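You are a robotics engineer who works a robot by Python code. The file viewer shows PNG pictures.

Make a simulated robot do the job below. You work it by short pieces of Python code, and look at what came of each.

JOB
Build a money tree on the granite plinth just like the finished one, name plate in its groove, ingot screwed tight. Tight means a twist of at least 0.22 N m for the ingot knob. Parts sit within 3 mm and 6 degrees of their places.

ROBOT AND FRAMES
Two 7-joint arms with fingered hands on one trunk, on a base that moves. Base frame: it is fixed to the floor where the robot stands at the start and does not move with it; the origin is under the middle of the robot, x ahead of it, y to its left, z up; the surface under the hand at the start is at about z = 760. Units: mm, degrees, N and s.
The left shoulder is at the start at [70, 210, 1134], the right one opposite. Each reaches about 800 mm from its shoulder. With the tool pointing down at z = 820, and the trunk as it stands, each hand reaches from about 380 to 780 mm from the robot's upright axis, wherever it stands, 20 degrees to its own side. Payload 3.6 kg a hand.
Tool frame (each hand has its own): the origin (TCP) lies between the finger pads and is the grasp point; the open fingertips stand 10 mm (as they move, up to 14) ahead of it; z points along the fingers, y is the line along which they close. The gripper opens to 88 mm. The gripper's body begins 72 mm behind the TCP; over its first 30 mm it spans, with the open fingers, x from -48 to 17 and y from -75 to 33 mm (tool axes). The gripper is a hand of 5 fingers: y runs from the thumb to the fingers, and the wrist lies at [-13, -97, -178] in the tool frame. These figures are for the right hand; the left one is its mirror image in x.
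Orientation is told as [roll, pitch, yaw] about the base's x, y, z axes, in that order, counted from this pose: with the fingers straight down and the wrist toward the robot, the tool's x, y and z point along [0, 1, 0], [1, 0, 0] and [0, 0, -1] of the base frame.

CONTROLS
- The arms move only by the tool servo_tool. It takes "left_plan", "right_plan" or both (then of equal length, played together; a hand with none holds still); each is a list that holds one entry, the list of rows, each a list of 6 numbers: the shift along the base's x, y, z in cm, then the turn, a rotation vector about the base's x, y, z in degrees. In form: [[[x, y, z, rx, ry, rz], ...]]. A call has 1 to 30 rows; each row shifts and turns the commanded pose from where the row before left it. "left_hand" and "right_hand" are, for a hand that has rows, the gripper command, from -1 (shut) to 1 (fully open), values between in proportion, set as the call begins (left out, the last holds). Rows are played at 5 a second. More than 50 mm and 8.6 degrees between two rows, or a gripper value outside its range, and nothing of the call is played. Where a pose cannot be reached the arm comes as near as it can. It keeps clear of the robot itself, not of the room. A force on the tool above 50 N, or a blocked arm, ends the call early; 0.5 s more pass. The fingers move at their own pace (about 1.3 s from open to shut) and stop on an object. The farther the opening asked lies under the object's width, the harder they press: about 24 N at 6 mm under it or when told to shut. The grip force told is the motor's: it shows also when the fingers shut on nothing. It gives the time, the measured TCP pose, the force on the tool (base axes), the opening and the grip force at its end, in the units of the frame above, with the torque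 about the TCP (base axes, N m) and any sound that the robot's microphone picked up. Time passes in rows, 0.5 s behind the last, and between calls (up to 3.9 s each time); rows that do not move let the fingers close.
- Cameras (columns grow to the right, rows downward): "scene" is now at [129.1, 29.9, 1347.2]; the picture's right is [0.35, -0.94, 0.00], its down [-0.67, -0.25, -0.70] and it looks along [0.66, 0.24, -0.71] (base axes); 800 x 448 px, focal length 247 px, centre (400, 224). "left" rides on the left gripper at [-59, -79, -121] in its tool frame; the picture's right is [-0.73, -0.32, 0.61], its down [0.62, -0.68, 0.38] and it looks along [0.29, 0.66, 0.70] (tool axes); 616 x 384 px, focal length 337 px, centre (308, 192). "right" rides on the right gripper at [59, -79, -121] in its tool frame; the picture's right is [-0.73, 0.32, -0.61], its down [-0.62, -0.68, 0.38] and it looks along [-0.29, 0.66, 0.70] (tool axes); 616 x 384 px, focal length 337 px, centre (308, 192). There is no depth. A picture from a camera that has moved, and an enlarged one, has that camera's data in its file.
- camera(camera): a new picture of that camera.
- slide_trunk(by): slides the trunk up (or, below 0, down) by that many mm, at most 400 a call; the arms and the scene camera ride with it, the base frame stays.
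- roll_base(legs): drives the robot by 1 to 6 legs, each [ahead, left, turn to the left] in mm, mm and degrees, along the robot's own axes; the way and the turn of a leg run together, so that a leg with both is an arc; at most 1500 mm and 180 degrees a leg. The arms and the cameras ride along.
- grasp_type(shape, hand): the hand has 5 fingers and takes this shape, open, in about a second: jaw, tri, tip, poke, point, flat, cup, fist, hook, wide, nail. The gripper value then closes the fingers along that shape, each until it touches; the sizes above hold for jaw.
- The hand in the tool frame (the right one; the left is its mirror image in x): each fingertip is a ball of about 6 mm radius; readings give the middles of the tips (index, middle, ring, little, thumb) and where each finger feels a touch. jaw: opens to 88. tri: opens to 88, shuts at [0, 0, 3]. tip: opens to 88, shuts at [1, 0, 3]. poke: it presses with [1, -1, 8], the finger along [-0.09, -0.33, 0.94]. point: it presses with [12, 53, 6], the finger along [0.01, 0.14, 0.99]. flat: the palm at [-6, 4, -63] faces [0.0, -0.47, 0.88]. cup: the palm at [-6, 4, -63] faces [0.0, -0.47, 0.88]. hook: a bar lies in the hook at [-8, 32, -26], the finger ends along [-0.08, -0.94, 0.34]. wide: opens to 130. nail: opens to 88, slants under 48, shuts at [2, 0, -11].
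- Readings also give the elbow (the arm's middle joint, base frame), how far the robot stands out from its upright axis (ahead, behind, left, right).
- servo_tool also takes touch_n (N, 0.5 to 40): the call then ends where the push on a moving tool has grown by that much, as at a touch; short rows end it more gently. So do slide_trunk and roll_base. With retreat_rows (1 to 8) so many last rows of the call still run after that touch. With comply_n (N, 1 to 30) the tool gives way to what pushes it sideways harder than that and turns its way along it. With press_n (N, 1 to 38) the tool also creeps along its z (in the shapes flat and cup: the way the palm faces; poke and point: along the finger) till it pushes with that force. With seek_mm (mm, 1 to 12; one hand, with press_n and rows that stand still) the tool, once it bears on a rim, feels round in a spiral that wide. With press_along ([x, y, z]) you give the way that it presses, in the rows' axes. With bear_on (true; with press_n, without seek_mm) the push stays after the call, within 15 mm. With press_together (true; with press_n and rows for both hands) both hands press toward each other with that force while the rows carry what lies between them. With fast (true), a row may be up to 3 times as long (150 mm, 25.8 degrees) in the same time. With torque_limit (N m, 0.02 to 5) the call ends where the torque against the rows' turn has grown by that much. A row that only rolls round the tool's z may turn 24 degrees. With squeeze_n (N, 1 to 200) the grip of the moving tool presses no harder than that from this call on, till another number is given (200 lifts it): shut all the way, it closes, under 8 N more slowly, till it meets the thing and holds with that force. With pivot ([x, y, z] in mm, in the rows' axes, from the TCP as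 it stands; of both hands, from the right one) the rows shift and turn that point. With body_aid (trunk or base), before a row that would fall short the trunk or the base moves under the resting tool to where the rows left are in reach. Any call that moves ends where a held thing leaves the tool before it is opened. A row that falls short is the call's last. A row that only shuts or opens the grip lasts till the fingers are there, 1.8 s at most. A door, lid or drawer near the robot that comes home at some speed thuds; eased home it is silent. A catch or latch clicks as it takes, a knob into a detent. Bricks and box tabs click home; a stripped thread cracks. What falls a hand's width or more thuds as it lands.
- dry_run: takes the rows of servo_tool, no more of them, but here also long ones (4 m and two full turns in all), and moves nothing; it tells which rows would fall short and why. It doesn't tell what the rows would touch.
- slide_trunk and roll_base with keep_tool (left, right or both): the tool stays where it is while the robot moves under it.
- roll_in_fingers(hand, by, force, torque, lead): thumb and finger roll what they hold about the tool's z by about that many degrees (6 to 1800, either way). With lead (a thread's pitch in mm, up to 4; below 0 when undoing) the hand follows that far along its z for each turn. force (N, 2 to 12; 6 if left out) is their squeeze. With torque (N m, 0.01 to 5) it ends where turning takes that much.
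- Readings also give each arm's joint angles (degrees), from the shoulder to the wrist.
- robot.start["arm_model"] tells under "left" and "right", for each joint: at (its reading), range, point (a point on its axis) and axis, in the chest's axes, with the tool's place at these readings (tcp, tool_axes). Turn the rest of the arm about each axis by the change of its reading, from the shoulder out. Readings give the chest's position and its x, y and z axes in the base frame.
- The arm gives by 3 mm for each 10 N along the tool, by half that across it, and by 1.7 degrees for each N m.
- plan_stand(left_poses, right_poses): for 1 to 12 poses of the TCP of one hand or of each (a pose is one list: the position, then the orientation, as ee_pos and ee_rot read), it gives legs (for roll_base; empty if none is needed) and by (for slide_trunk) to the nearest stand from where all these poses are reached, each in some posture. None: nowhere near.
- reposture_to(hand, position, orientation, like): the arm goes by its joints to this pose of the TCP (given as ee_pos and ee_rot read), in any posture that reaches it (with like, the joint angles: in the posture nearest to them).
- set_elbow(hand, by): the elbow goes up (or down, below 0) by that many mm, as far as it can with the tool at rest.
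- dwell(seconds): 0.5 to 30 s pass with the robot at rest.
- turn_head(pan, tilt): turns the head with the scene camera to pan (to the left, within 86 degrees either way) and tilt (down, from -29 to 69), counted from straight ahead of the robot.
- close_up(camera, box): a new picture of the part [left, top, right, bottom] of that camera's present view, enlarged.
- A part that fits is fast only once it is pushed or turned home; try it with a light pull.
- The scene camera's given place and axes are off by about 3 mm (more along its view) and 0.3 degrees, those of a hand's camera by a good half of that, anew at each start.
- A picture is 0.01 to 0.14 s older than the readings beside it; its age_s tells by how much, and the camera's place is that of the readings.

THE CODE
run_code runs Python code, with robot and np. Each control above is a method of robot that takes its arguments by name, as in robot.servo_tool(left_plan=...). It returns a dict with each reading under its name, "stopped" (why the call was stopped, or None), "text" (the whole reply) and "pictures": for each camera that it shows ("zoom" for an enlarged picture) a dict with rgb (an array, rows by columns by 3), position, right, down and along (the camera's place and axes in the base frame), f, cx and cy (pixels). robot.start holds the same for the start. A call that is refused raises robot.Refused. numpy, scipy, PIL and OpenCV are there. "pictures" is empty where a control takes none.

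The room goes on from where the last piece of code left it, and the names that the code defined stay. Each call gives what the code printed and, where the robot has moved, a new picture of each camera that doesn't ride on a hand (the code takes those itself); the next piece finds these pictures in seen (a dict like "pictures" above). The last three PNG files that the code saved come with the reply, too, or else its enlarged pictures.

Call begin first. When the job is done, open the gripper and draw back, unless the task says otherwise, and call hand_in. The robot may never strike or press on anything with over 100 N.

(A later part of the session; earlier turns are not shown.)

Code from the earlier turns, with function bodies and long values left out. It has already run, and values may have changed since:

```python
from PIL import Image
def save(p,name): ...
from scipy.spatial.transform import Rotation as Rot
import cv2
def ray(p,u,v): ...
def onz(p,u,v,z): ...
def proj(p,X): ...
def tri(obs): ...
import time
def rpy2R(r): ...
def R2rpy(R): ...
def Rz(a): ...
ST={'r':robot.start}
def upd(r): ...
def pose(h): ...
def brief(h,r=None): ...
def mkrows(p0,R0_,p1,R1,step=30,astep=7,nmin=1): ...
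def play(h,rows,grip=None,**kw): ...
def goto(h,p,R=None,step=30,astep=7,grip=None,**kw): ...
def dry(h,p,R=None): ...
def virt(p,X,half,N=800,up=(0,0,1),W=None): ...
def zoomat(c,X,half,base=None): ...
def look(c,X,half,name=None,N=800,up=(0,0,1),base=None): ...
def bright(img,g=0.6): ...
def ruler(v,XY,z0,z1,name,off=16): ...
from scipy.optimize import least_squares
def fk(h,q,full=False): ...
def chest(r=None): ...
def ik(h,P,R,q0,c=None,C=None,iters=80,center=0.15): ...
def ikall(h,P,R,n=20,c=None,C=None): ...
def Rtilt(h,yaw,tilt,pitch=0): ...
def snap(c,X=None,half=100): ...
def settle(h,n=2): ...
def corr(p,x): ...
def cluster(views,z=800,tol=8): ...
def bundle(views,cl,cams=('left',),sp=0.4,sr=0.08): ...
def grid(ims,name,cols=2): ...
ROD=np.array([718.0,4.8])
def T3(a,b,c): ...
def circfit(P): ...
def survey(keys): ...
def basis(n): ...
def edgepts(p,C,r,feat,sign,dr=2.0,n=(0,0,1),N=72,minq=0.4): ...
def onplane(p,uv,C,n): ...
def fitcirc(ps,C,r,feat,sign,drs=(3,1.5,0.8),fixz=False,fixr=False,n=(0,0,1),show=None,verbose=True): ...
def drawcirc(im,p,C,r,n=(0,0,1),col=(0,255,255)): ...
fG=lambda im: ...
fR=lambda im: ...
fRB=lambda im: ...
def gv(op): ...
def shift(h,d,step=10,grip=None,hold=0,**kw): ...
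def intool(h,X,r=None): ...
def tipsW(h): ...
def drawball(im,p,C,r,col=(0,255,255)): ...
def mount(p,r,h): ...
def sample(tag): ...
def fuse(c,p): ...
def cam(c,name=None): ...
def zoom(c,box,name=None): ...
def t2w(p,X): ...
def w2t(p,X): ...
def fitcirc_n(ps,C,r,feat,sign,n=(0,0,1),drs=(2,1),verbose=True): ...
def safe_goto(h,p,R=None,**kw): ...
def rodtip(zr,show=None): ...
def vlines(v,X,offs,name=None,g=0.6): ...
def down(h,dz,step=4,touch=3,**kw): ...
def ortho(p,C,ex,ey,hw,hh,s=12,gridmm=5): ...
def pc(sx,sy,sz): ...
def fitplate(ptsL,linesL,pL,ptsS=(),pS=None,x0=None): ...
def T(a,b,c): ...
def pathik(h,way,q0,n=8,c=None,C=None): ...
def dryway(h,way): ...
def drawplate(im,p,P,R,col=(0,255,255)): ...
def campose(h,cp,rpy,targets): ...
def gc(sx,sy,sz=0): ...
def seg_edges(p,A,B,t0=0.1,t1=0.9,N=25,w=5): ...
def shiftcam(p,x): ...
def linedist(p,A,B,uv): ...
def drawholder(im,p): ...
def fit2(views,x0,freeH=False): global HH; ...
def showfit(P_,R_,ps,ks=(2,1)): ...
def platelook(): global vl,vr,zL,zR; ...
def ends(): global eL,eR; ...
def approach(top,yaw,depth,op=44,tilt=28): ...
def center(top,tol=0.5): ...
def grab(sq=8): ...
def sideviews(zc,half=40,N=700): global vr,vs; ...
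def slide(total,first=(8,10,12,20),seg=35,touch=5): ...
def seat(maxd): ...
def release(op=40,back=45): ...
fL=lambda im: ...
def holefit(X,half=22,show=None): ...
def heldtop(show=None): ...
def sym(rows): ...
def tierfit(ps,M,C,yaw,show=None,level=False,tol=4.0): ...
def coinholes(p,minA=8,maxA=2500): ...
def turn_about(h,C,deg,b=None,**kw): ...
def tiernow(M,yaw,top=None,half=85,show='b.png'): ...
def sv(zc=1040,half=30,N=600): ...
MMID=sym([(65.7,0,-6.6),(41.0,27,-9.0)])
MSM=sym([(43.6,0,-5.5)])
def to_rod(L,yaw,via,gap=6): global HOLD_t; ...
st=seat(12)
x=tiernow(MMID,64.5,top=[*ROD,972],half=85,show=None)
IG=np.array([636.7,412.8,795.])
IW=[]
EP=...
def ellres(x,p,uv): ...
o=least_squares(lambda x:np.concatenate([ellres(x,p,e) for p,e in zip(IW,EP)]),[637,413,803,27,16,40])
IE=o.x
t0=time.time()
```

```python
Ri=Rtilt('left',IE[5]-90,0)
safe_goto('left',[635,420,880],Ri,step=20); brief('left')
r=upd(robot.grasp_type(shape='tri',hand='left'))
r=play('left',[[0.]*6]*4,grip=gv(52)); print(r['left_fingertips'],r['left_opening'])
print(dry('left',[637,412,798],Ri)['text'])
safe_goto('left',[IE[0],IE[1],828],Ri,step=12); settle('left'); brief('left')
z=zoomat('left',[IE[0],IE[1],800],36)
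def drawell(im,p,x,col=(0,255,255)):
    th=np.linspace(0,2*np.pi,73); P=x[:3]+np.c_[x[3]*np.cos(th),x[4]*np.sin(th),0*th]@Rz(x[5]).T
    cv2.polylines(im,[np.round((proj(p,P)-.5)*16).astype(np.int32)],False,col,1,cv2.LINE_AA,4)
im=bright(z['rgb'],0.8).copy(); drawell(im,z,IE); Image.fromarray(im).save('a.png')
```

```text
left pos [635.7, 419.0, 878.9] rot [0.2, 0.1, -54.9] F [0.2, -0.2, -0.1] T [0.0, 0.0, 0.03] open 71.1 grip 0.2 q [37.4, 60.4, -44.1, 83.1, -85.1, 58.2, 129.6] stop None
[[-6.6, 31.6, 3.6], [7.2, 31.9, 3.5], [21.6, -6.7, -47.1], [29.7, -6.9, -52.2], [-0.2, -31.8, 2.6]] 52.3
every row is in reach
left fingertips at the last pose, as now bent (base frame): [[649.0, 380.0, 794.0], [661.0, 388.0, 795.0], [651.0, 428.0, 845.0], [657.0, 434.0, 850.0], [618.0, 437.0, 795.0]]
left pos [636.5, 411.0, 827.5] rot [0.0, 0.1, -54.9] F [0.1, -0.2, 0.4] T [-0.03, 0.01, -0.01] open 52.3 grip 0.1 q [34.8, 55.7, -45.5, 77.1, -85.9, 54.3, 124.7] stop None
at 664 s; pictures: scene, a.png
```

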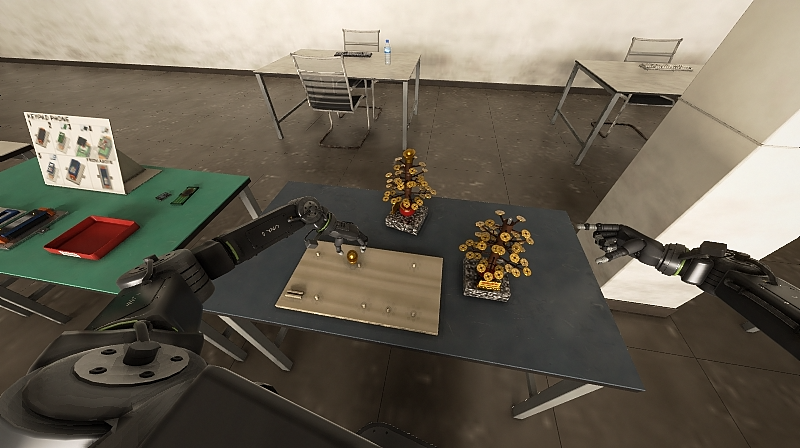

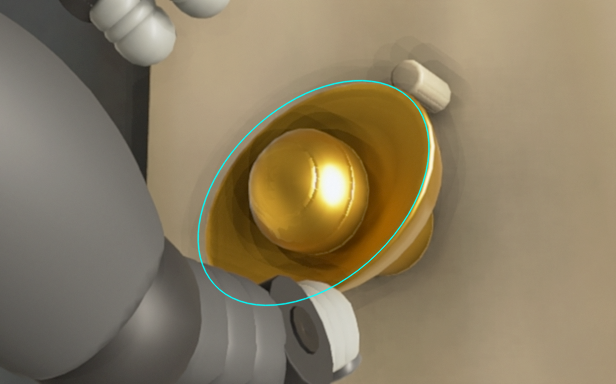

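```python
d=np.array([IE[0],IE[1],794.5])-t2w(z,[0,-0.3,3.2]); print(d)
shift('left',[d[0],d[1],0]); st=down('left',-d[2],step=3,touch=3.5); assert not st
z0=zoomat('left',[IE[0],IE[1],795],36); ING_t=w2t(z0,IE[:3]); print(ING_t)
grab(9); print(ST['r']['left_fingertips'])
z1=zoomat('left',[IE[0],IE[1],795],36)
r=shift('left',[0,0,22],step=2.5,hold=3); print(r['left_opening'],r['left_mean force'],r.get('left_touch'))
z2=zoomat('left',[IE[0],IE[1],817],36); s=look('scene',[IE[0],IE[1],812],45,N=384)
ims=[]
for zz in (z0,z1,z2):
    im=bright(zz['rgb'],0.8).copy(); drawell(im,zz,np.r_[t2w(zz,ING_t),IE[3:]]); ims.append(im)
grid(ims+[s['rgb']],'a.png')
```

```text
[  0.25   0.71 -29.86]
left [635.5, 413.6, 797.0] [0.0, 0.0, -54.9] F [0.31, 0.2, -0.24] open 52.3 q [33.5, 52.9, -45.8, 72.2, -85.2, 52.6, 120.3] None
[-0.73  2.06 -3.29]
left pos [635.6, 413.6, 796.8] rot [0.0, 0.0, -54.9] F [0.2, -0.3, -0.2] T [-0.01, 0.01, 0.01] open 27.6 grip 8.8 q [33.5, 52.9, -45.8, 72.2, -85.2, 52.6, 120.3] stop None
[0.13, 0.1, -0.13] [-7.1, 19.1, 2.9] [-0.2, -21.9, 1.9] [[-6.6, 14.7, 1.5], [7.3, 14.6, 2.3], None, None, [-0.9, -17.7, 1.1]]
[[-7.1, 19.1, 2.9], [6.9, 18.5, 3.2], [20.1, -5.9, -51.9], [30.2, -6.2, -57.0], [-0.2, -21.9, 1.9]]
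27.6 [0.09, -0.18, -0.44] [[-7.0, 15.0, 2.3], [6.8, 14.8, 1.7], None, None, [-1.8, -18.3, 1.0]]
at 672 s; pictures: scene, a.png
```

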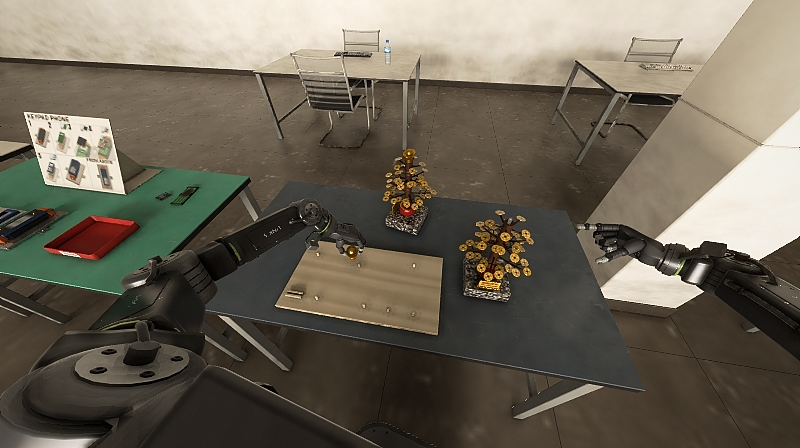

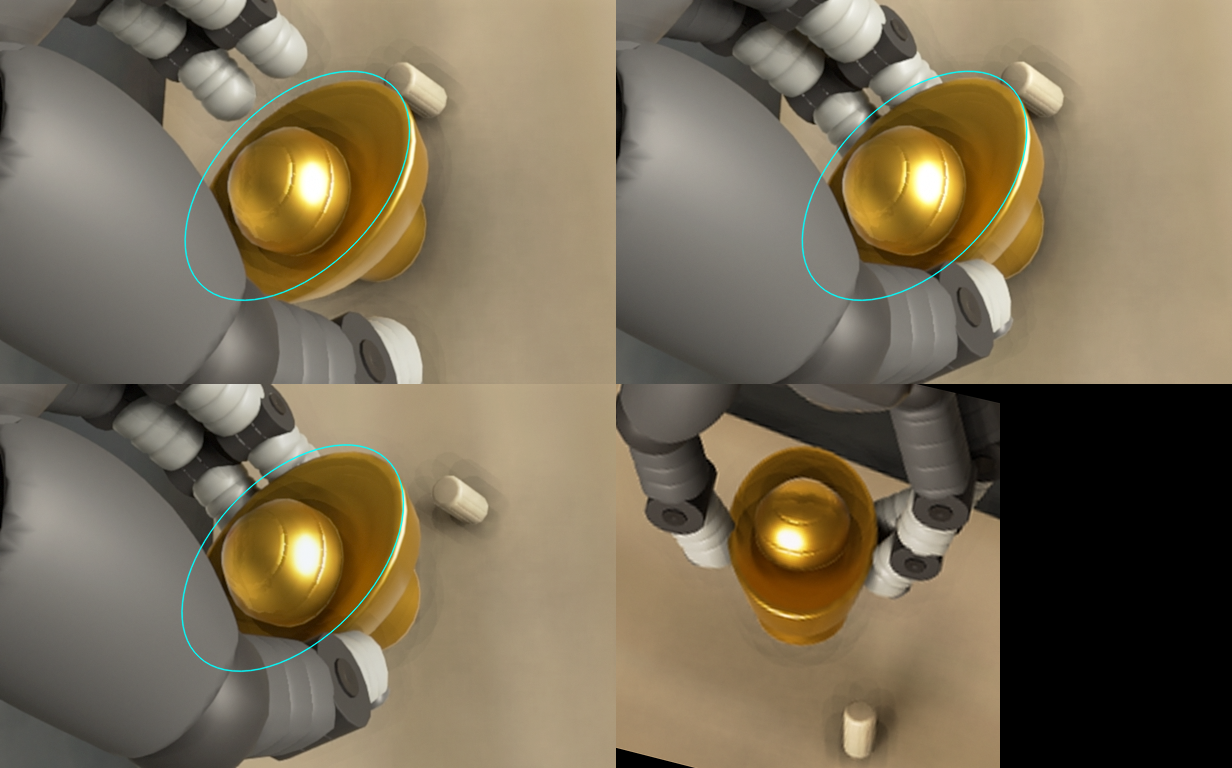

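```python
ING_t=np.array([0,-1.5,-3.3])
shift('left',[0,0,50],step=10)
safe_goto('left',[620,250,980],Rtilt('left',-55,0),step=22); brief('left'); print(ST['r'].get('left_touch'))
for cz,cx,cy in ((1340,160,40),(1340,200,10)):
  for qi in ([100,20,-100,80,60,-60,100.],ST['r']['left_joint angles']):
    c_=np.array([cx,cy,cz]); row=[]
    qs=ik('left',[718,5,1058],Rtilt('left',-50,0),qi,c_,np.eye(3))[0]
    for seq in (range(-50,71,15),range(-65,-156,-15)):
        q=qs.copy()
        for yw in seq:
            q,e,m,pts=ik('left',[718,5,1058],Rtilt('left',yw,0),q,c_,np.eye(3),iters=30); row.append((yw,round(m) if e<1 else -1))
    print(cz,cx,cy,qs.round(),sorted(row))
    print('   right',ik('right',[720,-168,1010],rpy2R([72,0,14]),ST['r']['right_joint angles'],c_,np.eye(3))[:3])
```

```text
left pos [620.0, 248.5, 979.8] rot [0.0, 0.2, -54.8] F [0.6, -0.1, -1.0] T [0.0, 0.04, 0.01] open 27.5 grip 9.0 q [49.9, 52.0, -48.9, 108.1, -104.1, 67.3, 169.5] stop None
[[-7.2, 14.9, 2.0], [6.5, 15.0, 1.6], None, None, [-1.0, -18.5, 0.5]]
1340 160 40 [ 75.  22. -88.  86.  66. -50.  19.] [(-155, -1), (-140, -1), (-125, -1), (-110, 8), (-95, 17), (-80, 26), (-65, 31), (-50, 30), (-35, 25), (-20, 18), (-5, 12), (10, 8), (25, 6), (40, 3), (55, -1), (70, -1)]
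   right (array([ 59.79,  46.15, -96.33,  54.61,   6.48,  53.71, 135.92]), np.float64(2.0901722978387492e-13), np.float64(27.292543565863326))
1340 160 40 [  42.    5.  -37.   86. -144.   80.  172.] [(-155, -1), (-140, -1), (-125, -1), (-110, 11), (-95, 18), (-80, 19), (-65, 8), (-50, -1), (-35, -1), (-20, -1), (-5, -1), (10, -1), (25, -1), (40, -1), (55, -1), (70, -1)]
   right (array([ 59.79,  46.15, -96.33,  54.61,   6.48,  53.71, 135.92]), np.float64(2.0901722978387492e-13), np.float64(27.292543565863326))
1340 200 10 [ 75.  30. -90.  99.  61. -50.  26.] [(-155, -1), (-140, -1), (-125, 5), (-110, 13), (-95, 21), (-80, 28), (-65, 33), (-50, 30), (-35, 22), (-20, 15), (-5, 9), (10, 7), (25, 6), (40, 4), (55, 2), (70, 0)]
   right (array([ 58.82,  52.76, -97.59,  72.33,   9.65,  42.92, 130.61]), np.float64(7.513466608578648e-13), np.float64(38.08263540418311))
1340 200 10 [  35.   10.  -35.   99. -144.   81.  172.] [(-155, -1), (-140, 0), (-125, 9), (-110, 16), (-95, 20), (-80, 18), (-65, 4), (-50, -1), (-35, -1), (-20, -1), (-5, -1), (10, -1), (25, -1), (40, -1), (55, -1), (70, -1)]
   right (array([ 58.82,  52.76, -97.59,  72.33,   9.65,  42.92, 130.61]), np.float64(7.513466608578648e-13), np.float64(38.08263540418311))
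at 676 s; pictures: scene
```

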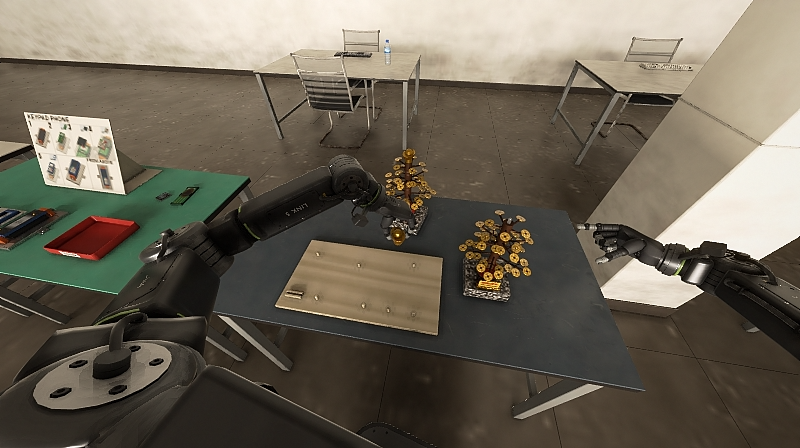

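```python
Rm=Rtilt('left',-60,0); Pm=np.array([560,340,930.])
safe_goto('left',Pm,Rm,step=18); brief('left')
q0=np.array(ST['r']['left_joint angles']); q1=ik('left',Pm,Rm,np.r_[q0[:4],q0[4]+180,-q0[5],q0[6]-180],center=0)[0]; print(q1)
c_,C_=chest()
for t in np.linspace(0,1,7):
    P,R=fk('left',q0*(1-t)+q1*t); print((C_@P+c_).round(),R[:,2].round(2))
```

```text
left pos [557.9, 342.9, 931.6] rot [-0.4, -0.2, -60.5] F [-0.3, -0.3, -1.5] T [-0.01, 0.0, 0.06] open 27.5 grip 8.7 q [33.8, 71.3, -44.3, 111.8, -88.3, 55.0, 147.2] stop None
[ 34.17  70.37 -44.63 111.33  90.39 -55.13 -31.93]
[556. 342. 933.] [ 0. -0. -1.]
[586. 277. 997.] [ 0.27 -0.39 -0.88]
[ 636.  273. 1058.] [ 0.55 -0.5  -0.66]
[ 683.  316. 1069.] [ 0.72 -0.32 -0.62]
[ 691.  359. 1023.] [ 0.63 -0.08 -0.78]
[645. 368. 959.] [ 0.32  0.04 -0.95]
[560. 340. 930.] [ 0.  0. -1.]
at 678 s; pictures: scene
```

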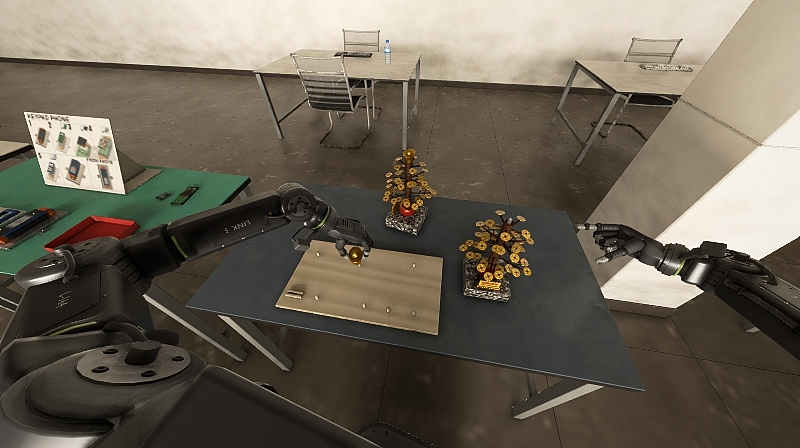

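```python
play('left',[[0.]*6]*2,grip=-1,squeeze_n=11)
r=upd(robot.reposture_to(hand='left',position=list(Pm),orientation=list(map(float,R2rpy(Rm))),like=list(map(float,q1)))); brief('left'); print(r.get('left_touch'))
assert r['left_opening']>24 and not r['stopped']
r=upd(robot.roll_base(legs=[[60,-45,0]],keep_tool='right')); print(r['stopped'],r['robot x, y, heading']); brief('left'); brief('right')
r=upd(robot.slide_trunk(by=120,keep_tool='right')); print(r['stopped'],r['chest position']); brief('left'); brief('right'); print(r.get('left_touch'))
```

```text
Traceback (most recent call last):
  File "code118", line 3, in <module>
    r=upd(robot.reposture_to(hand='left',position=list(Pm),orientation=list(map(float,R2rpy(Rm))),like=list(map(float,q1)))); brief('left'); print(r.get('left_touch'))
          ~~~~~~~~~~~~~~~~~~^^^^^^^^^^^^^^^^^^^^^^^^^^^^^^^^^^^^^^^^^^^^^^^^^^^^^^^^^^^^^^^^^^^^^^^^^^^^^^^^^^^^^^^^^^^^^^^
Refused: it found no way there; nothing moved
at 679 s; pictures: scene
```

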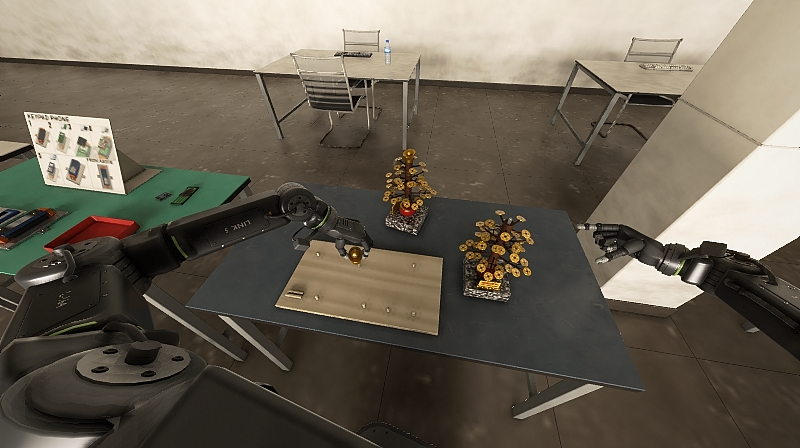

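```python
r=upd(robot.roll_base(legs=[[60,-45,0]],keep_tool='right')); print(r['stopped'],r['robot x, y, heading']); brief('left'); brief('right')
r=upd(robot.slide_trunk(by=120,keep_tool='both')); print(r['stopped'],r['chest position']); brief('left'); brief('right'); print(r.get('left_touch'))
q0=np.array(ST['r']['left_joint angles']); out=[]
for P in ([600,300,900],[600,380,900],[620,330,860],[560,380,880]):
    for yw in (-40,-20,0):
        for tl in (0,15):
            q,e,m,_=ik('left',P,Rtilt('left',yw,tl),q0,iters=25,center=0)
            if e<1: out.append((round(abs(q[5])),P,yw,tl,q.round().tolist()))
for o in sorted(out)[:8]: print(o)
```

```text
None [170.4, 33.4, 0.2]
left pos [619.1, 298.3, 932.5] rot [0.1, -0.1, -60.3] F [0.1, 0.2, -0.5] T [-0.02, 0.01, -0.02] open 25.7 grip 10.7 q [33.9, 71.3, -44.4, 112.0, -88.8, 54.8, 147.4] stop None
right pos [720.7, -166.4, 1009.8] rot [71.6, -0.2, 14.1] F [0.3, 0.7, -0.1] T [0.0, -0.02, -0.01] open 87.7 grip 0.1 q [70.9, 61.5, -92.8, 81.6, -5.5, 42.5, 153.5] stop None
None [173.8, 34.9, 1334.7]
left pos [619.8, 297.9, 931.0] rot [0.1, -0.1, -60.3] F [0.5, -1.0, -0.9] T [-0.01, 0.02, -0.02] open 25.5 grip 11.3 q [25.8, 62.7, -49.9, 99.4, -93.2, 44.4, 136.7] stop None
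right pos [720.8, -166.4, 1009.3] rot [71.7, -0.3, 14.3] F [-0.2, -0.4, -0.6] T [-0.02, 0.02, -0.01] open 87.7 grip 0.1 q [56.1, 50.0, -89.3, 62.2, 0.4, 49.8, 138.0] stop None
[[-7.0, 14.8, 2.5], [7.2, 15.3, 2.5], None, None, [0.3, -18.2, 2.0]]
(18, [560, 380, 880], -20, 15, [5.0, 74.0, -47.0, 97.0, -82.0, 18.0, 159.0])
(21, [560, 380, 880], -40, 0, [9.0, 74.0, -49.0, 100.0, -94.0, 21.0, 148.0])
(25, [600, 380, 900], -20, 15, [13.0, 71.0, -46.0, 94.0, -85.0, 25.0, 162.0])
(28, [600, 380, 900], -40, 0, [15.0, 71.0, -48.0, 96.0, -93.0, 28.0, 147.0])
(29, [620, 330, 860], -40, 0, [19.0, 60.0, -51.0, 91.0, -107.0, 29.0, 156.0])
(37, [560, 380, 880], -40, 15, [10.0, 69.0, -45.0, 88.0, -66.0, 37.0, 127.0])
(38, [600, 300, 900], -40, 15, [20.0, 62.0, -49.0, 95.0, -87.0, 38.0, 151.0])
(41, [560, 380, 880], -20, 0, [-21.0, 49.0, -3.0, 107.0, -130.0, 41.0, 172.0])
at 683 s; pictures: scene
```

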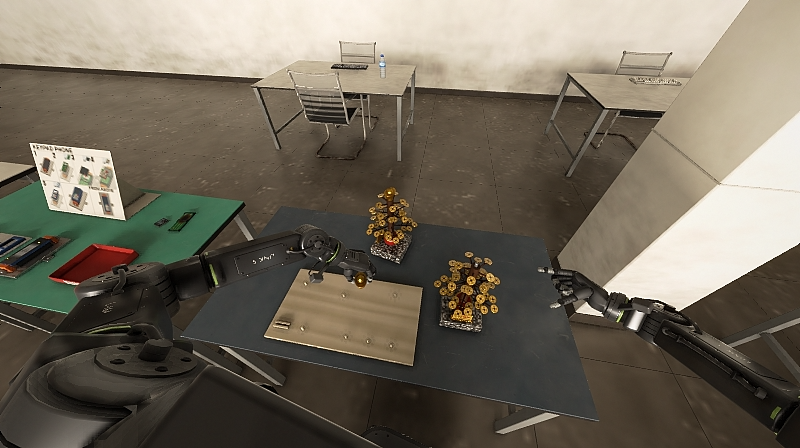

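```python
Rm=Rtilt('left',-40,0); Pm=np.array([560,380,880.])
safe_goto('left',Pm,Rm,step=18,astep=5); brief('left')
r=upd(robot.set_elbow(hand='left',by=50)); brief('left')
q0=np.array(ST['r']['left_joint angles']); q1=ik('left',Pm,Rm,np.r_[q0[:4],q0[4]+180,-q0[5],q0[6]-180],center=0)[0]; print(q1)
c_,C_=chest()
for t in np.linspace(0,1,5):
    P,R=fk('left',q0*(1-t)+q1*t); print((C_@P+c_).round(),R[:,2].round(2))
r=upd(robot.reposture_to(hand='left',position=list(Pm),orientation=list(map(float,R2rpy(Rm))),like=list(map(float,q1)))); brief('left'); print(r.get('left_touch'))
```

```text
left pos [559.4, 381.8, 881.8] rot [-0.1, 0.0, -39.8] F [1.4, -0.3, 0.1] T [0.01, 0.01, 0.0] open 25.5 grip 11.0 q [8.7, 75.1, -50.0, 100.9, -94.2, 19.9, 148.5] stop None
left pos [559.5, 382.0, 881.9] rot [-0.1, 0.1, -39.9] F [0.5, -0.3, 0.2] T [0.01, -0.01, 0.0] open 26.8 grip 10.9 q [65.5, 76.5, -117.6, 100.6, -78.8, 5.5, 144.1] stop None
[  63.94   75.75 -115.72   99.48  103.91   -5.95  -38.7 ]
[556. 380. 882.] [ 0.  0. -1.]
[568. 374. 889.] [ 0.06 -0.04 -1.  ]
[577. 381. 889.] [ 0.09 -0.01 -1.  ]
[572. 388. 883.] [ 0.06  0.03 -1.  ]
[560. 380. 880.] [ 0.  0. -1.]
Traceback (most recent call last):
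  File "code120", line 9, in <module>
    r=upd(robot.reposture_to(hand='left',position=list(Pm),orientation=list(map(float,R2rpy(Rm))),like=list(map(float,q1)))); brief('left'); print(r.get('left_touch'))
          ~~~~~~~~~~~~~~~~~~^^^^^^^^^^^^^^^^^^^^^^^^^^^^^^^^^^^^^^^^^^^^^^^^^^^^^^^^^^^^^^^^^^^^^^^^^^^^^^^^^^^^^^^^^^^^^^^
Refused: it found no way there; nothing moved
at 687 s; pictures: scene
```

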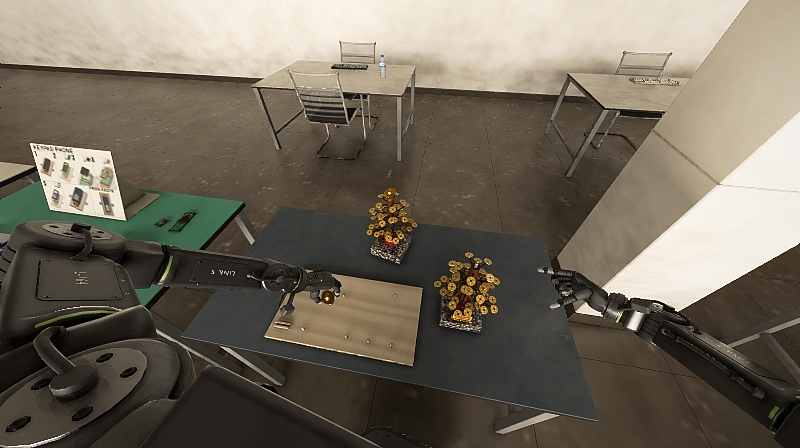

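```python
q0=np.array(ST['r']['left_joint angles']); c_,C_=chest()
qs=[q0.copy() for _ in range(3)]; qs[1][5]=-12; qs[2][5]=-12; qs[2][4]=85; qs[2][6]=q0[6]-(85-q0[4])
path=[qs[0]+(qs[1]-qs[0])*t for t in np.linspace(0,1,7)]+[qs[1]+(qs[2]-qs[1])*t for t in np.linspace(0,1,21)[1:]]
PR=[fk('left',q) for q in path]; rows=[]
for (P0,R0_),(P1,R1) in zip(PR[:-1],PR[1:]):
    rows.append(list(map(float,np.r_[C_@(P1-P0)/10,C_@Rot.from_matrix(R1@R0_.T).as_rotvec(degrees=True)])))
for P,R in PR[::4]+[PR[-1]]: print((C_@P+c_).round(),R[:,2].round(2))
print(robot.dry_run(left_plan=[rows])['text'])
```

```text
[556. 380. 882.] [ 0.  0. -1.]
[593. 381. 901.] [ 0.19 -0.03 -0.98]
[610. 394. 908.] [ 0.27  0.02 -0.96]
[601. 412. 895.] [ 0.2   0.11 -0.97]
[582. 421. 883.] [ 0.09  0.16 -0.98]
[561. 417. 874.] [-0.01  0.16 -0.99]
[543. 402. 871.] [-0.08  0.11 -0.99]
[537. 392. 872.] [-0.1   0.07 -0.99]
every row is in reach
left fingertips at the last pose, as now bent (base frame): [[550.0, 376.0, 866.0], [559.0, 386.0, 866.0], [557.0, 407.0, 926.0], [563.0, 415.0, 931.0], [524.0, 406.0, 872.0]]
at 687 s; pictures: scene
```

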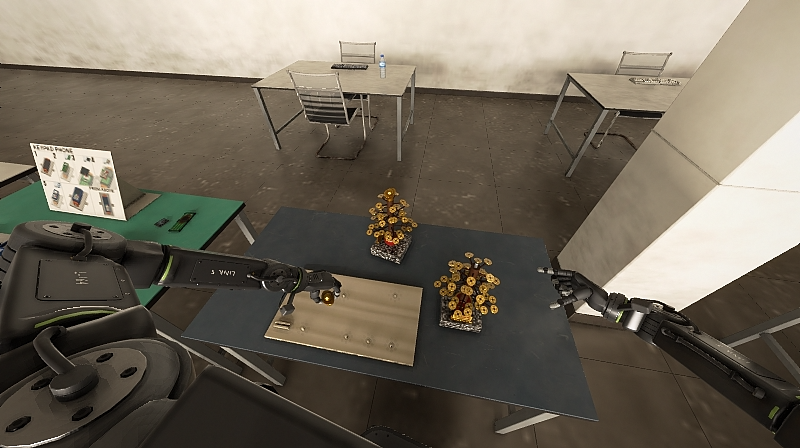

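```python
for i in (0,6,11,16,21):
    r=play('left',rows[i:(6 if i==0 else i+5)]); brief('left')
    if r['stopped']: break
print(r.get('left_touch'))
```

```text
left pos [610.8, 382.3, 911.8] rot [7.3, -14.7, -34.6] F [-0.4, -0.4, 0.0] T [0.0, -0.01, -0.02] open 26.1 grip 10.6 q [58.2, 76.8, -109.3, 100.3, -79.7, -10.8, 143.4] stop None
left pos [606.8, 408.3, 898.4] rot [11.2, -8.2, -31.7] F [0.7, 0.8, -0.1] T [0.0, 0.0, 0.04] open 26.1 grip 11.5 q [70.5, 75.3, -124.1, 100.4, -43.4, -13.6, 109.8] stop None
left pos [585.5, 420.8, 881.5] rot [10.7, 0.4, -31.0] F [-0.3, 0.2, -0.8] T [0.0, -0.04, 0.01] open 26.1 grip 11.7 q [80.6, 73.7, -136.0, 101.1, -14.7, -13.1, 84.3] stop None
left pos [558.6, 413.9, 872.4] rot [5.9, 6.3, -34.5] F [1.1, -0.5, -0.8] T [0.0, -0.01, 0.0] open 26.1 grip 10.8 q [89.3, 71.0, -147.7, 101.4, 3.4, -8.4, 69.6] stop None
left pos [540.2, 392.8, 869.9] rot [-0.8, 6.8, -40.2] F [-0.5, 0.3, -1.1] T [-0.05, 0.0, 0.02] open 26.1 grip 11.3 q [88.7, 70.4, -147.6, 100.9, 78.9, -2.7, -6.3] stop None
[[-5.3, 15.0, 2.7], [7.5, 13.7, 1.7], None, None, [-0.1, -17.9, 1.8]]
at 696 s; pictures: scene
```

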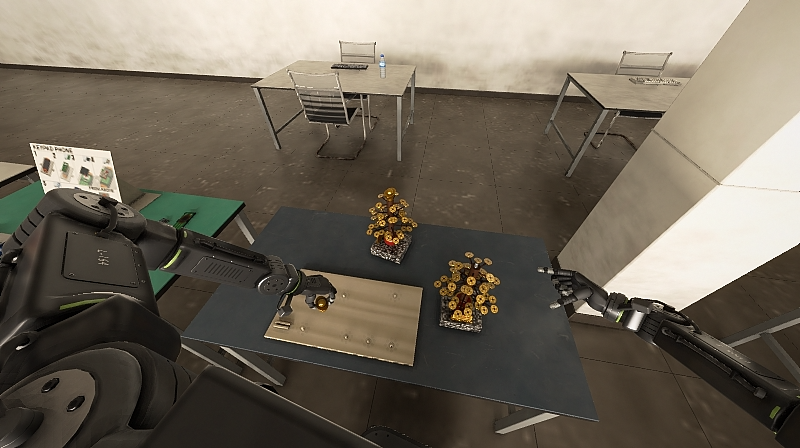

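```python
r=upd(robot.set_elbow(hand='left',by=-40)); brief('left')
safe_goto('left',[590,300,950],Rtilt('left',-35,0),step=15); brief('left')
safe_goto('left',[650,130,1085],Rtilt('left',-20,0),step=20); brief('left')
safe_goto('left',[718,5,1080],Rtilt('left',10,0),step=15,astep=5); settle('left'); brief('left'); print(ST['r'].get('left_touch'))
for yw in (-100,-110,-120,-130): print(yw,dry('left',[718,5,1056],Rtilt('left',yw,0))['text'][:150].split('\n')[0])
sv(1055,42); cam('left','b.png');
```

```text
left pos [539.2, 392.2, 871.1] rot [-1.0, 7.0, -40.2] F [0.5, 0.2, 0.1] T [0.0, -0.03, 0.01] open 26.0 grip 10.8 q [53.2, 77.2, -103.2, 100.5, 82.8, -14.9, -20.0] stop None
left pos [590.0, 299.7, 952.5] rot [0.0, -0.4, -35.2] F [-0.7, 0.3, -0.3] T [0.01, -0.01, 0.02] open 26.0 grip 10.8 q [52.4, 75.4, -89.4, 116.4, 47.2, -27.1, 24.3] stop None
left pos [649.8, 130.0, 1081.7] rot [0.2, 0.4, -20.3] F [-0.1, -0.7, -0.5] T [0.01, -0.02, -0.02] open 25.3 grip 11.5 q [67.1, 46.4, -78.8, 123.1, 43.1, -72.9, 57.9] stop None
left pos [719.5, 5.4, 1080.0] rot [0.3, 0.0, 10.0] F [-0.1, -0.4, -0.6] T [0.0, 0.02, 0.0] open 25.0 grip 11.5 q [95.4, 9.5, -110.2, 92.6, 56.1, -75.4, 103.0] stop None
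[[-6.8, 15.2, 3.2], [6.8, 13.9, 1.9], None, None, [-0.9, -17.2, 1.6]]
-100 every row is in reach
-110 every row is in reach
-120 every row is in reach
-130 every row is in reach
px/mm 7.142857142857143 [ 0.98 -0.17  0.  ] [-0.13 -0.99  0.  ]
at 707 s; pictures: scene, a.png, b.png
```

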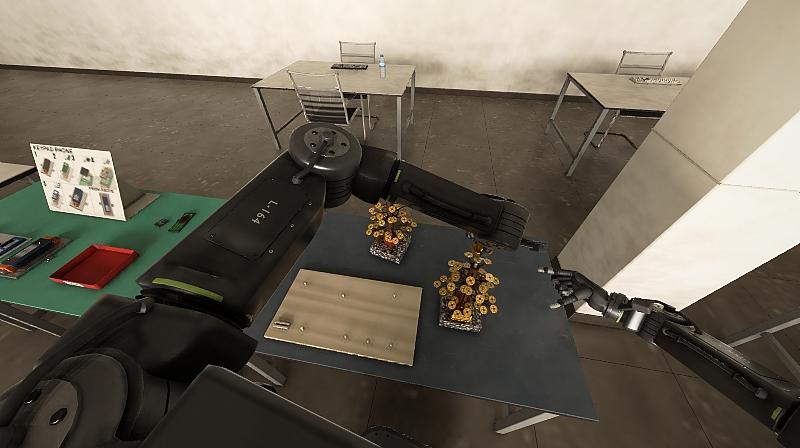

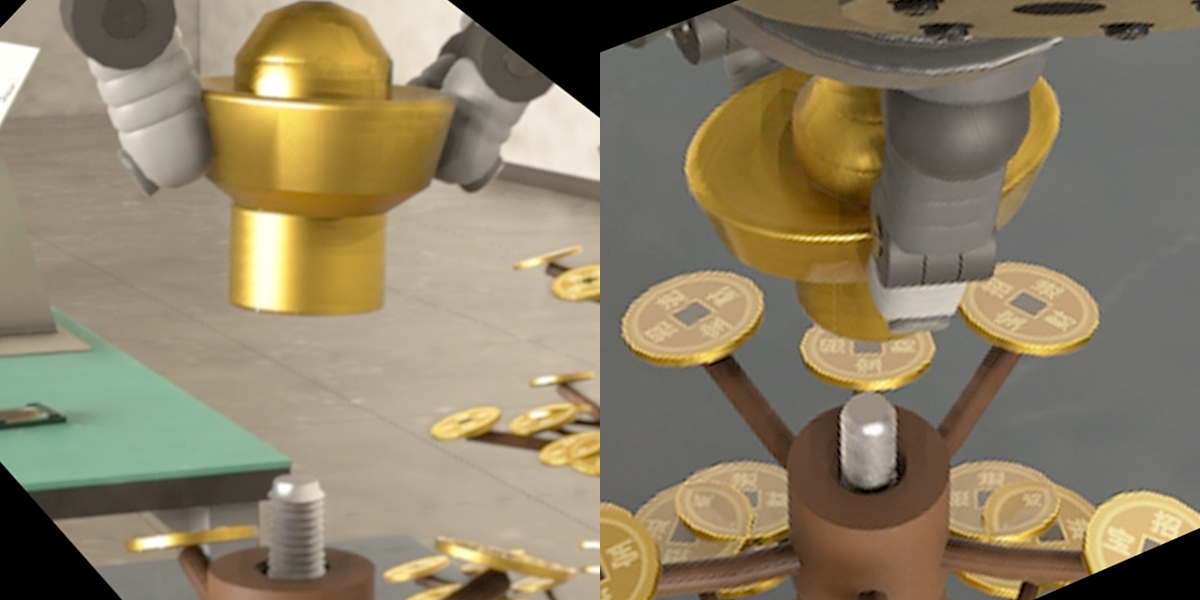

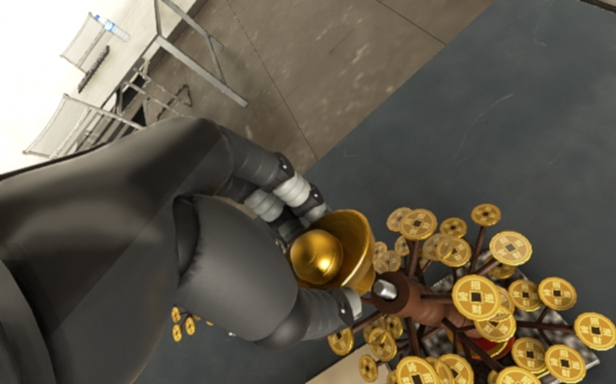

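```python
def rotz(deg,step=6,h='left',dz=0,**kw):
    n=int(max(1,np.ceil(abs(deg)/step))); return play(h,[[0,0,float(dz/10/n),0,0,float(deg/n)]]*n,**kw)
shift('left',[0,0,-12],step=4,hold=2)
A=look('right',[*ROD,1052],36,N=720)
rotz(-90); settle('left'); brief('left')
B=look('right',[*ROD,1052],36,N=720)
grid([bright(A['rgb'],0.8),bright(B['rgb'],0.8)],'a.png')
```

```text
left pos [719.4, 5.2, 1067.7] rot [-0.1, -0.1, -79.6] F [-1.2, 0.9, -0.9] T [0.01, 0.01, -0.01] open 25.4 grip 11.3 q [89.2, 20.7, -105.4, 79.1, 112.0, -40.9, -32.6] stop None
at 712 s; pictures: scene, a.png
```

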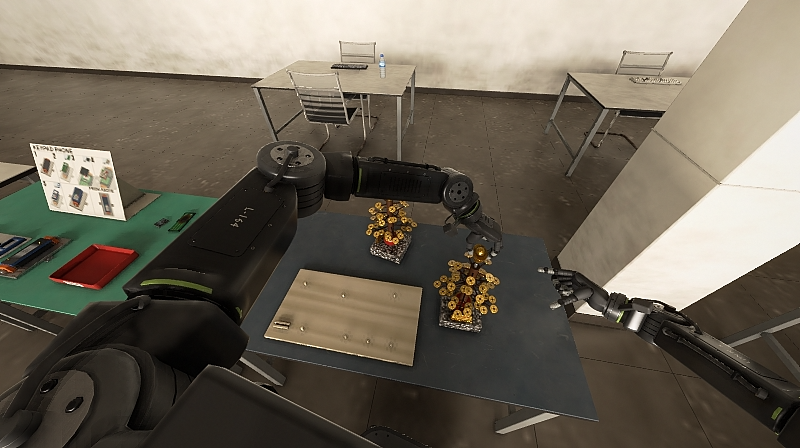

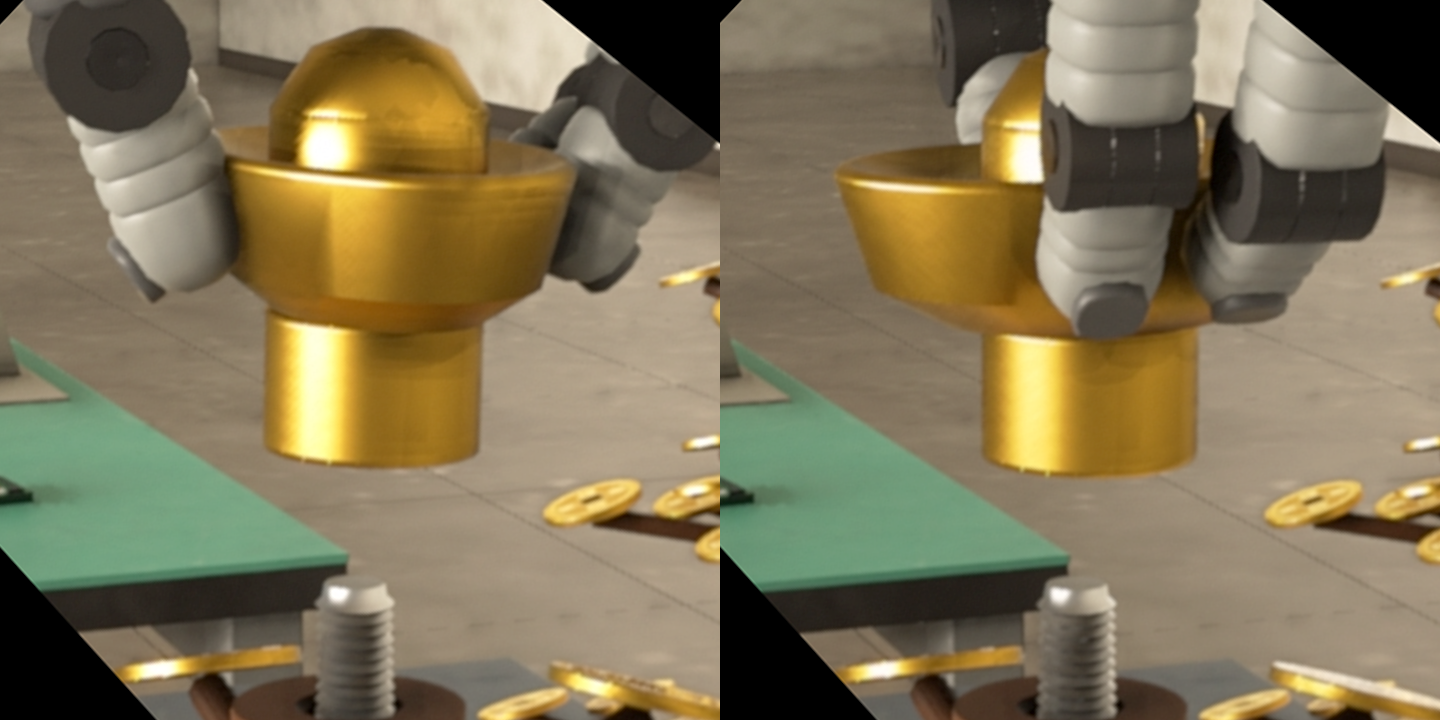

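```python
rr_=A['right']; lean=1.1*(Rz(-90)@rr_)+0.2*rr_      # present lean direction, degrees
rv=-np.cross([0,0,1],lean); print(lean,rv)
b=cam('left'); piv=np.array([0,0,-27.5])
d=-1.2*rr_+[0,0,-7]
play('left',[list(map(float,np.r_[d/30,rv/3]))]*3+[[0.]*6]*2,pivot=list(map(float,piv))); brief('left')
sv(1042,28,N=672)
```

```text
[ 0.   -1.12  0.  ] [-1.12 -0.    0.  ]
left pos [718.9, 7.5, 1061.6] rot [-0.1, -1.3, -79.7] F [0.1, -0.4, -1.0] T [-0.02, 0.01, -0.02] open 25.4 grip 11.2 q [88.0, 21.6, -105.0, 79.6, 111.8, -39.7, -33.6] stop None
px/mm 12.0 [ 0.98 -0.17  0.  ] [-0.14 -0.99  0.  ]
at 713 s; pictures: scene, a.png
```

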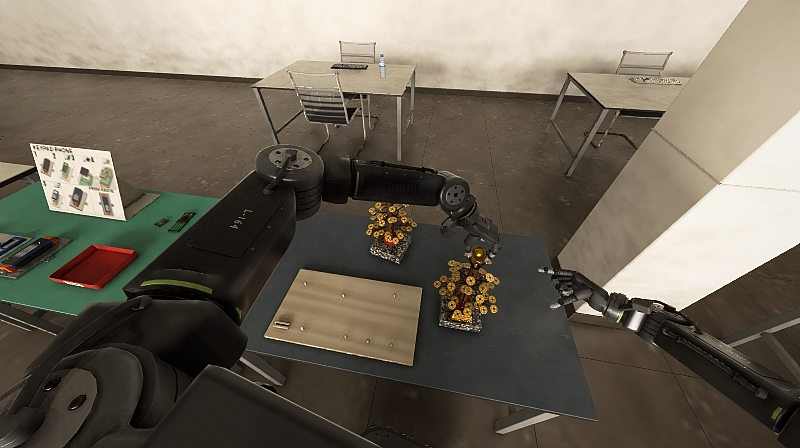

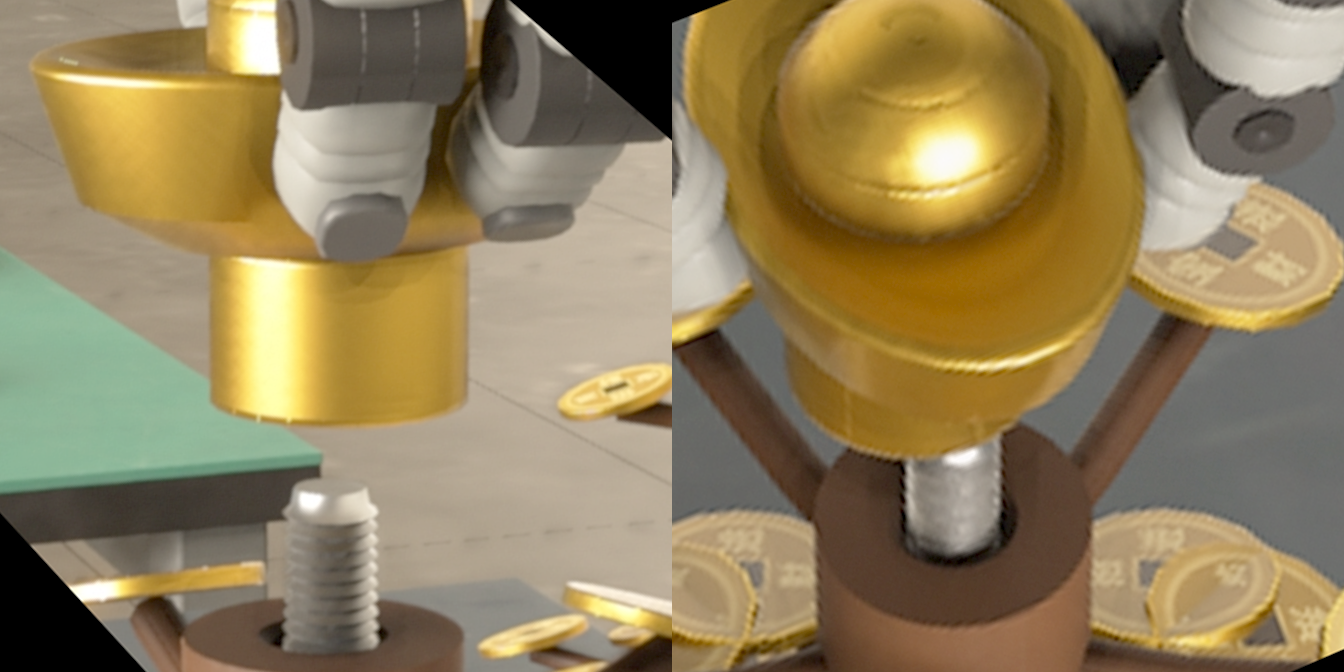

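```python
shift('left',[-1.0,-2.85,-2],step=2,hold=2)
A=look('scene',[*ROD,1042],28,N=672); B=look('right',[*ROD,1042],28,N=672)
b=cam('left'); ctr=t2w(b,ING_t); print('ingot centre by tool',ctr)
piv=list(map(float,(ctr-b['tp'])*[1,1,0]))
print(dry('left',b['tp'],Rz(120)@b['tR'])['text'][:200])
rotz(105,pivot=piv); settle('left'); brief('left')
C_=look('scene',[*ROD,1042],28,N=672); D_=look('right',[*ROD,1042],28,N=672)
grid([bright(v['rgb'],0.8) for v in (B,A,D_,C_)],'a.png')
```

```text
ingot centre by tool [ 717.32    6.12 1062.82]
every row is in reach
left fingertips at the last pose, as now bent (base frame): [[735.0, 10.0, 1057.0], [725.0, 21.0, 1057.0], [699.0, 16.0, 1114.0], [692.0, 23.0, 1119.0], [701.0, -10.0, 1057.0]]
left pos [719.0, 7.8, 1058.8] rot [-0.2, -1.1, 25.3] F [0.5, 0.2, -0.3] T [0.01, 0.01, 0.03] open 25.0 grip 11.2 q [98.9, 1.6, -119.2, 87.3, 63.6, -76.8, 119.6] stop None
at 719 s; pictures: scene, a.png
```

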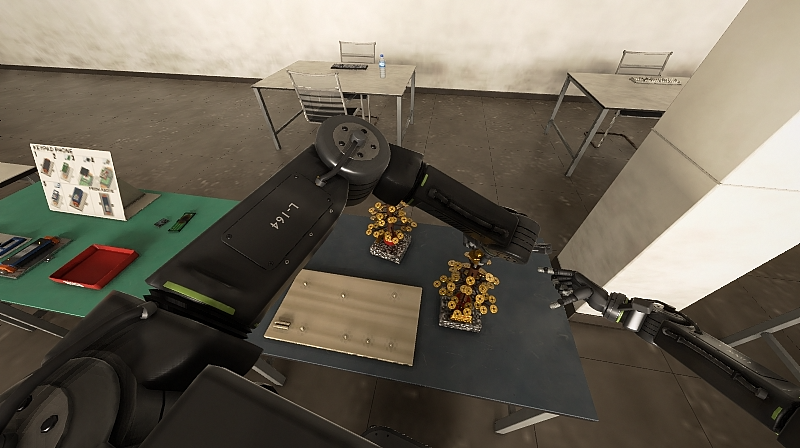

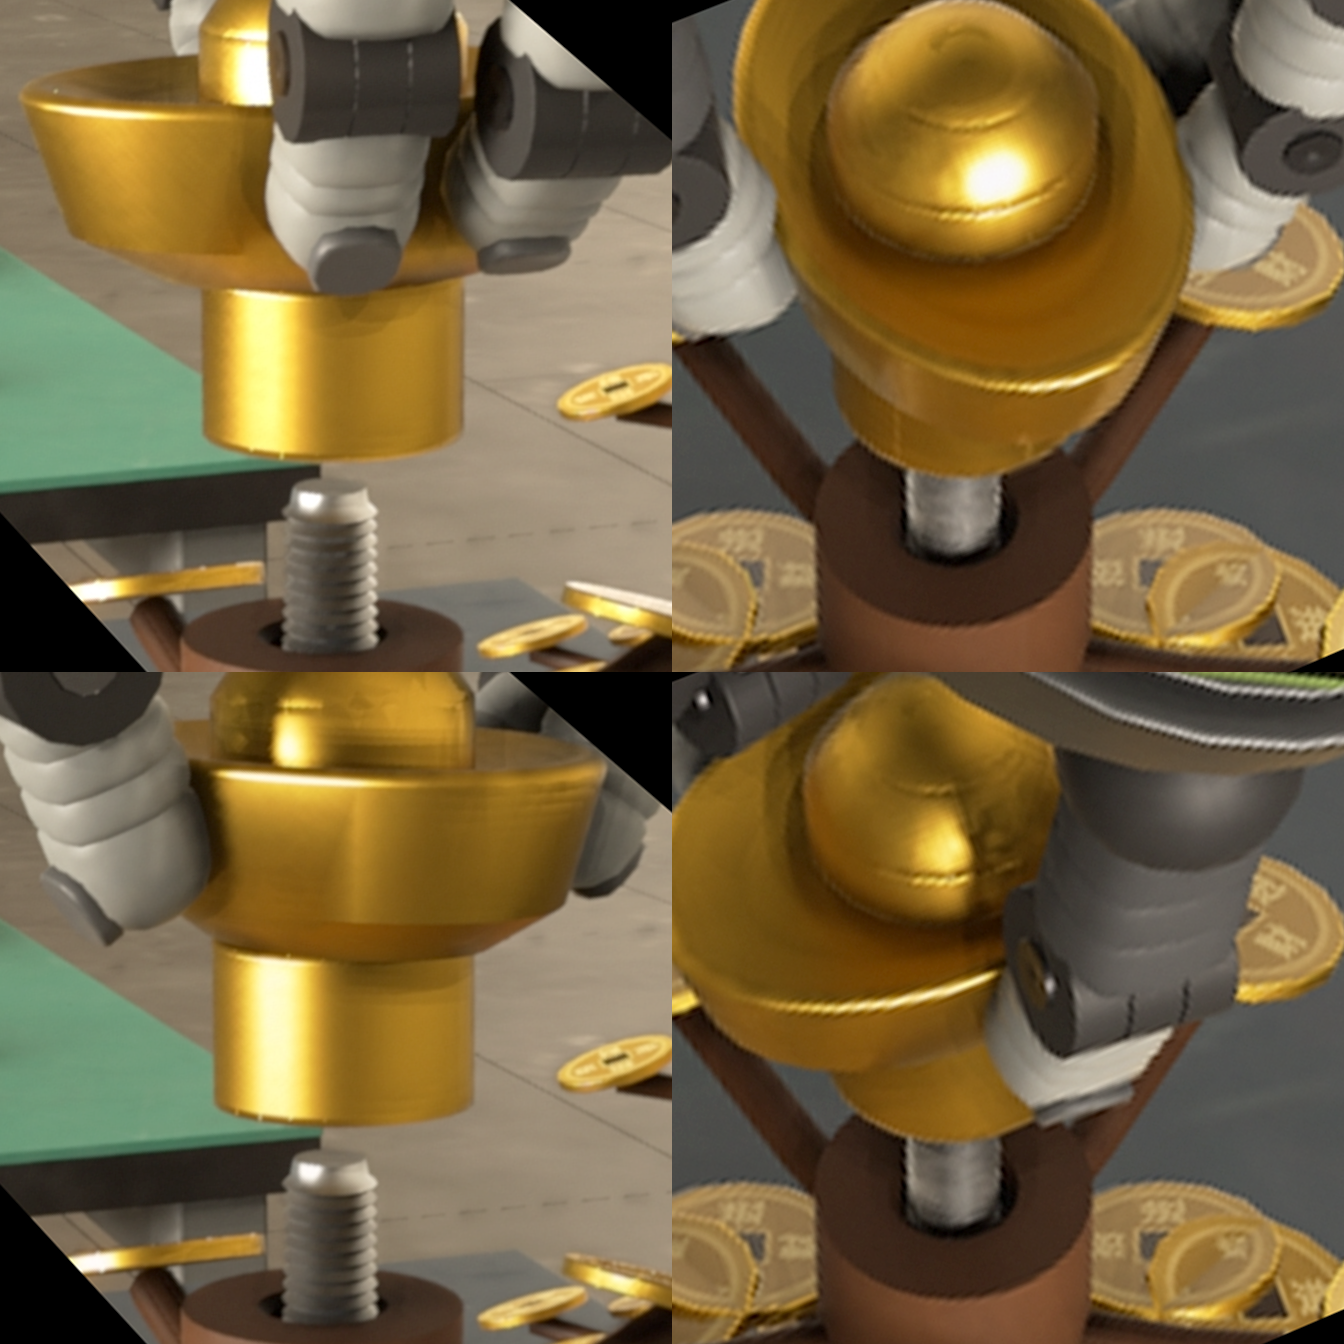

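```python
ING_t=np.array([0,-0.5,-3.3])
shift('left',[-0.95,-0.35,0],hold=1)
st=down('left',9,step=0.8,touch=3); r=upd(robot.dwell(seconds=1)); print(r['left_ee_pos'],r['left_mean force'],r['left_wrist_torque'],r['text'].count('sound'))
sv(1042,28,N=672)
```

```text
STOPPED: stopped in row 10 (left hand): the force on the tool changed by as much as was asked; the commanded pose now lies on the row's line, as far along as the tool got
left [717.4, 6.1, 1053.8] [-0.2, -1.1, 25.3] F [0.2, -0.3, 0.3] open 26.0 q [98.7, 0.9, -120.5, 86.8, 63.8, -75.7, 120.4] stopped in row 10 (left hand): the force on the tool changed by as much as was asked; the commanded pose now lies on the row's line, as far along as the tool got
[717.4, 6.3, 1053.6] [-0.21, -0.33, -0.22] [-0.01, -0.05, -0.02] 0
px/mm 12.0 [ 0.98 -0.17  0.  ] [-0.13 -0.99  0.  ]
at 723 s; pictures: scene, a.png
```

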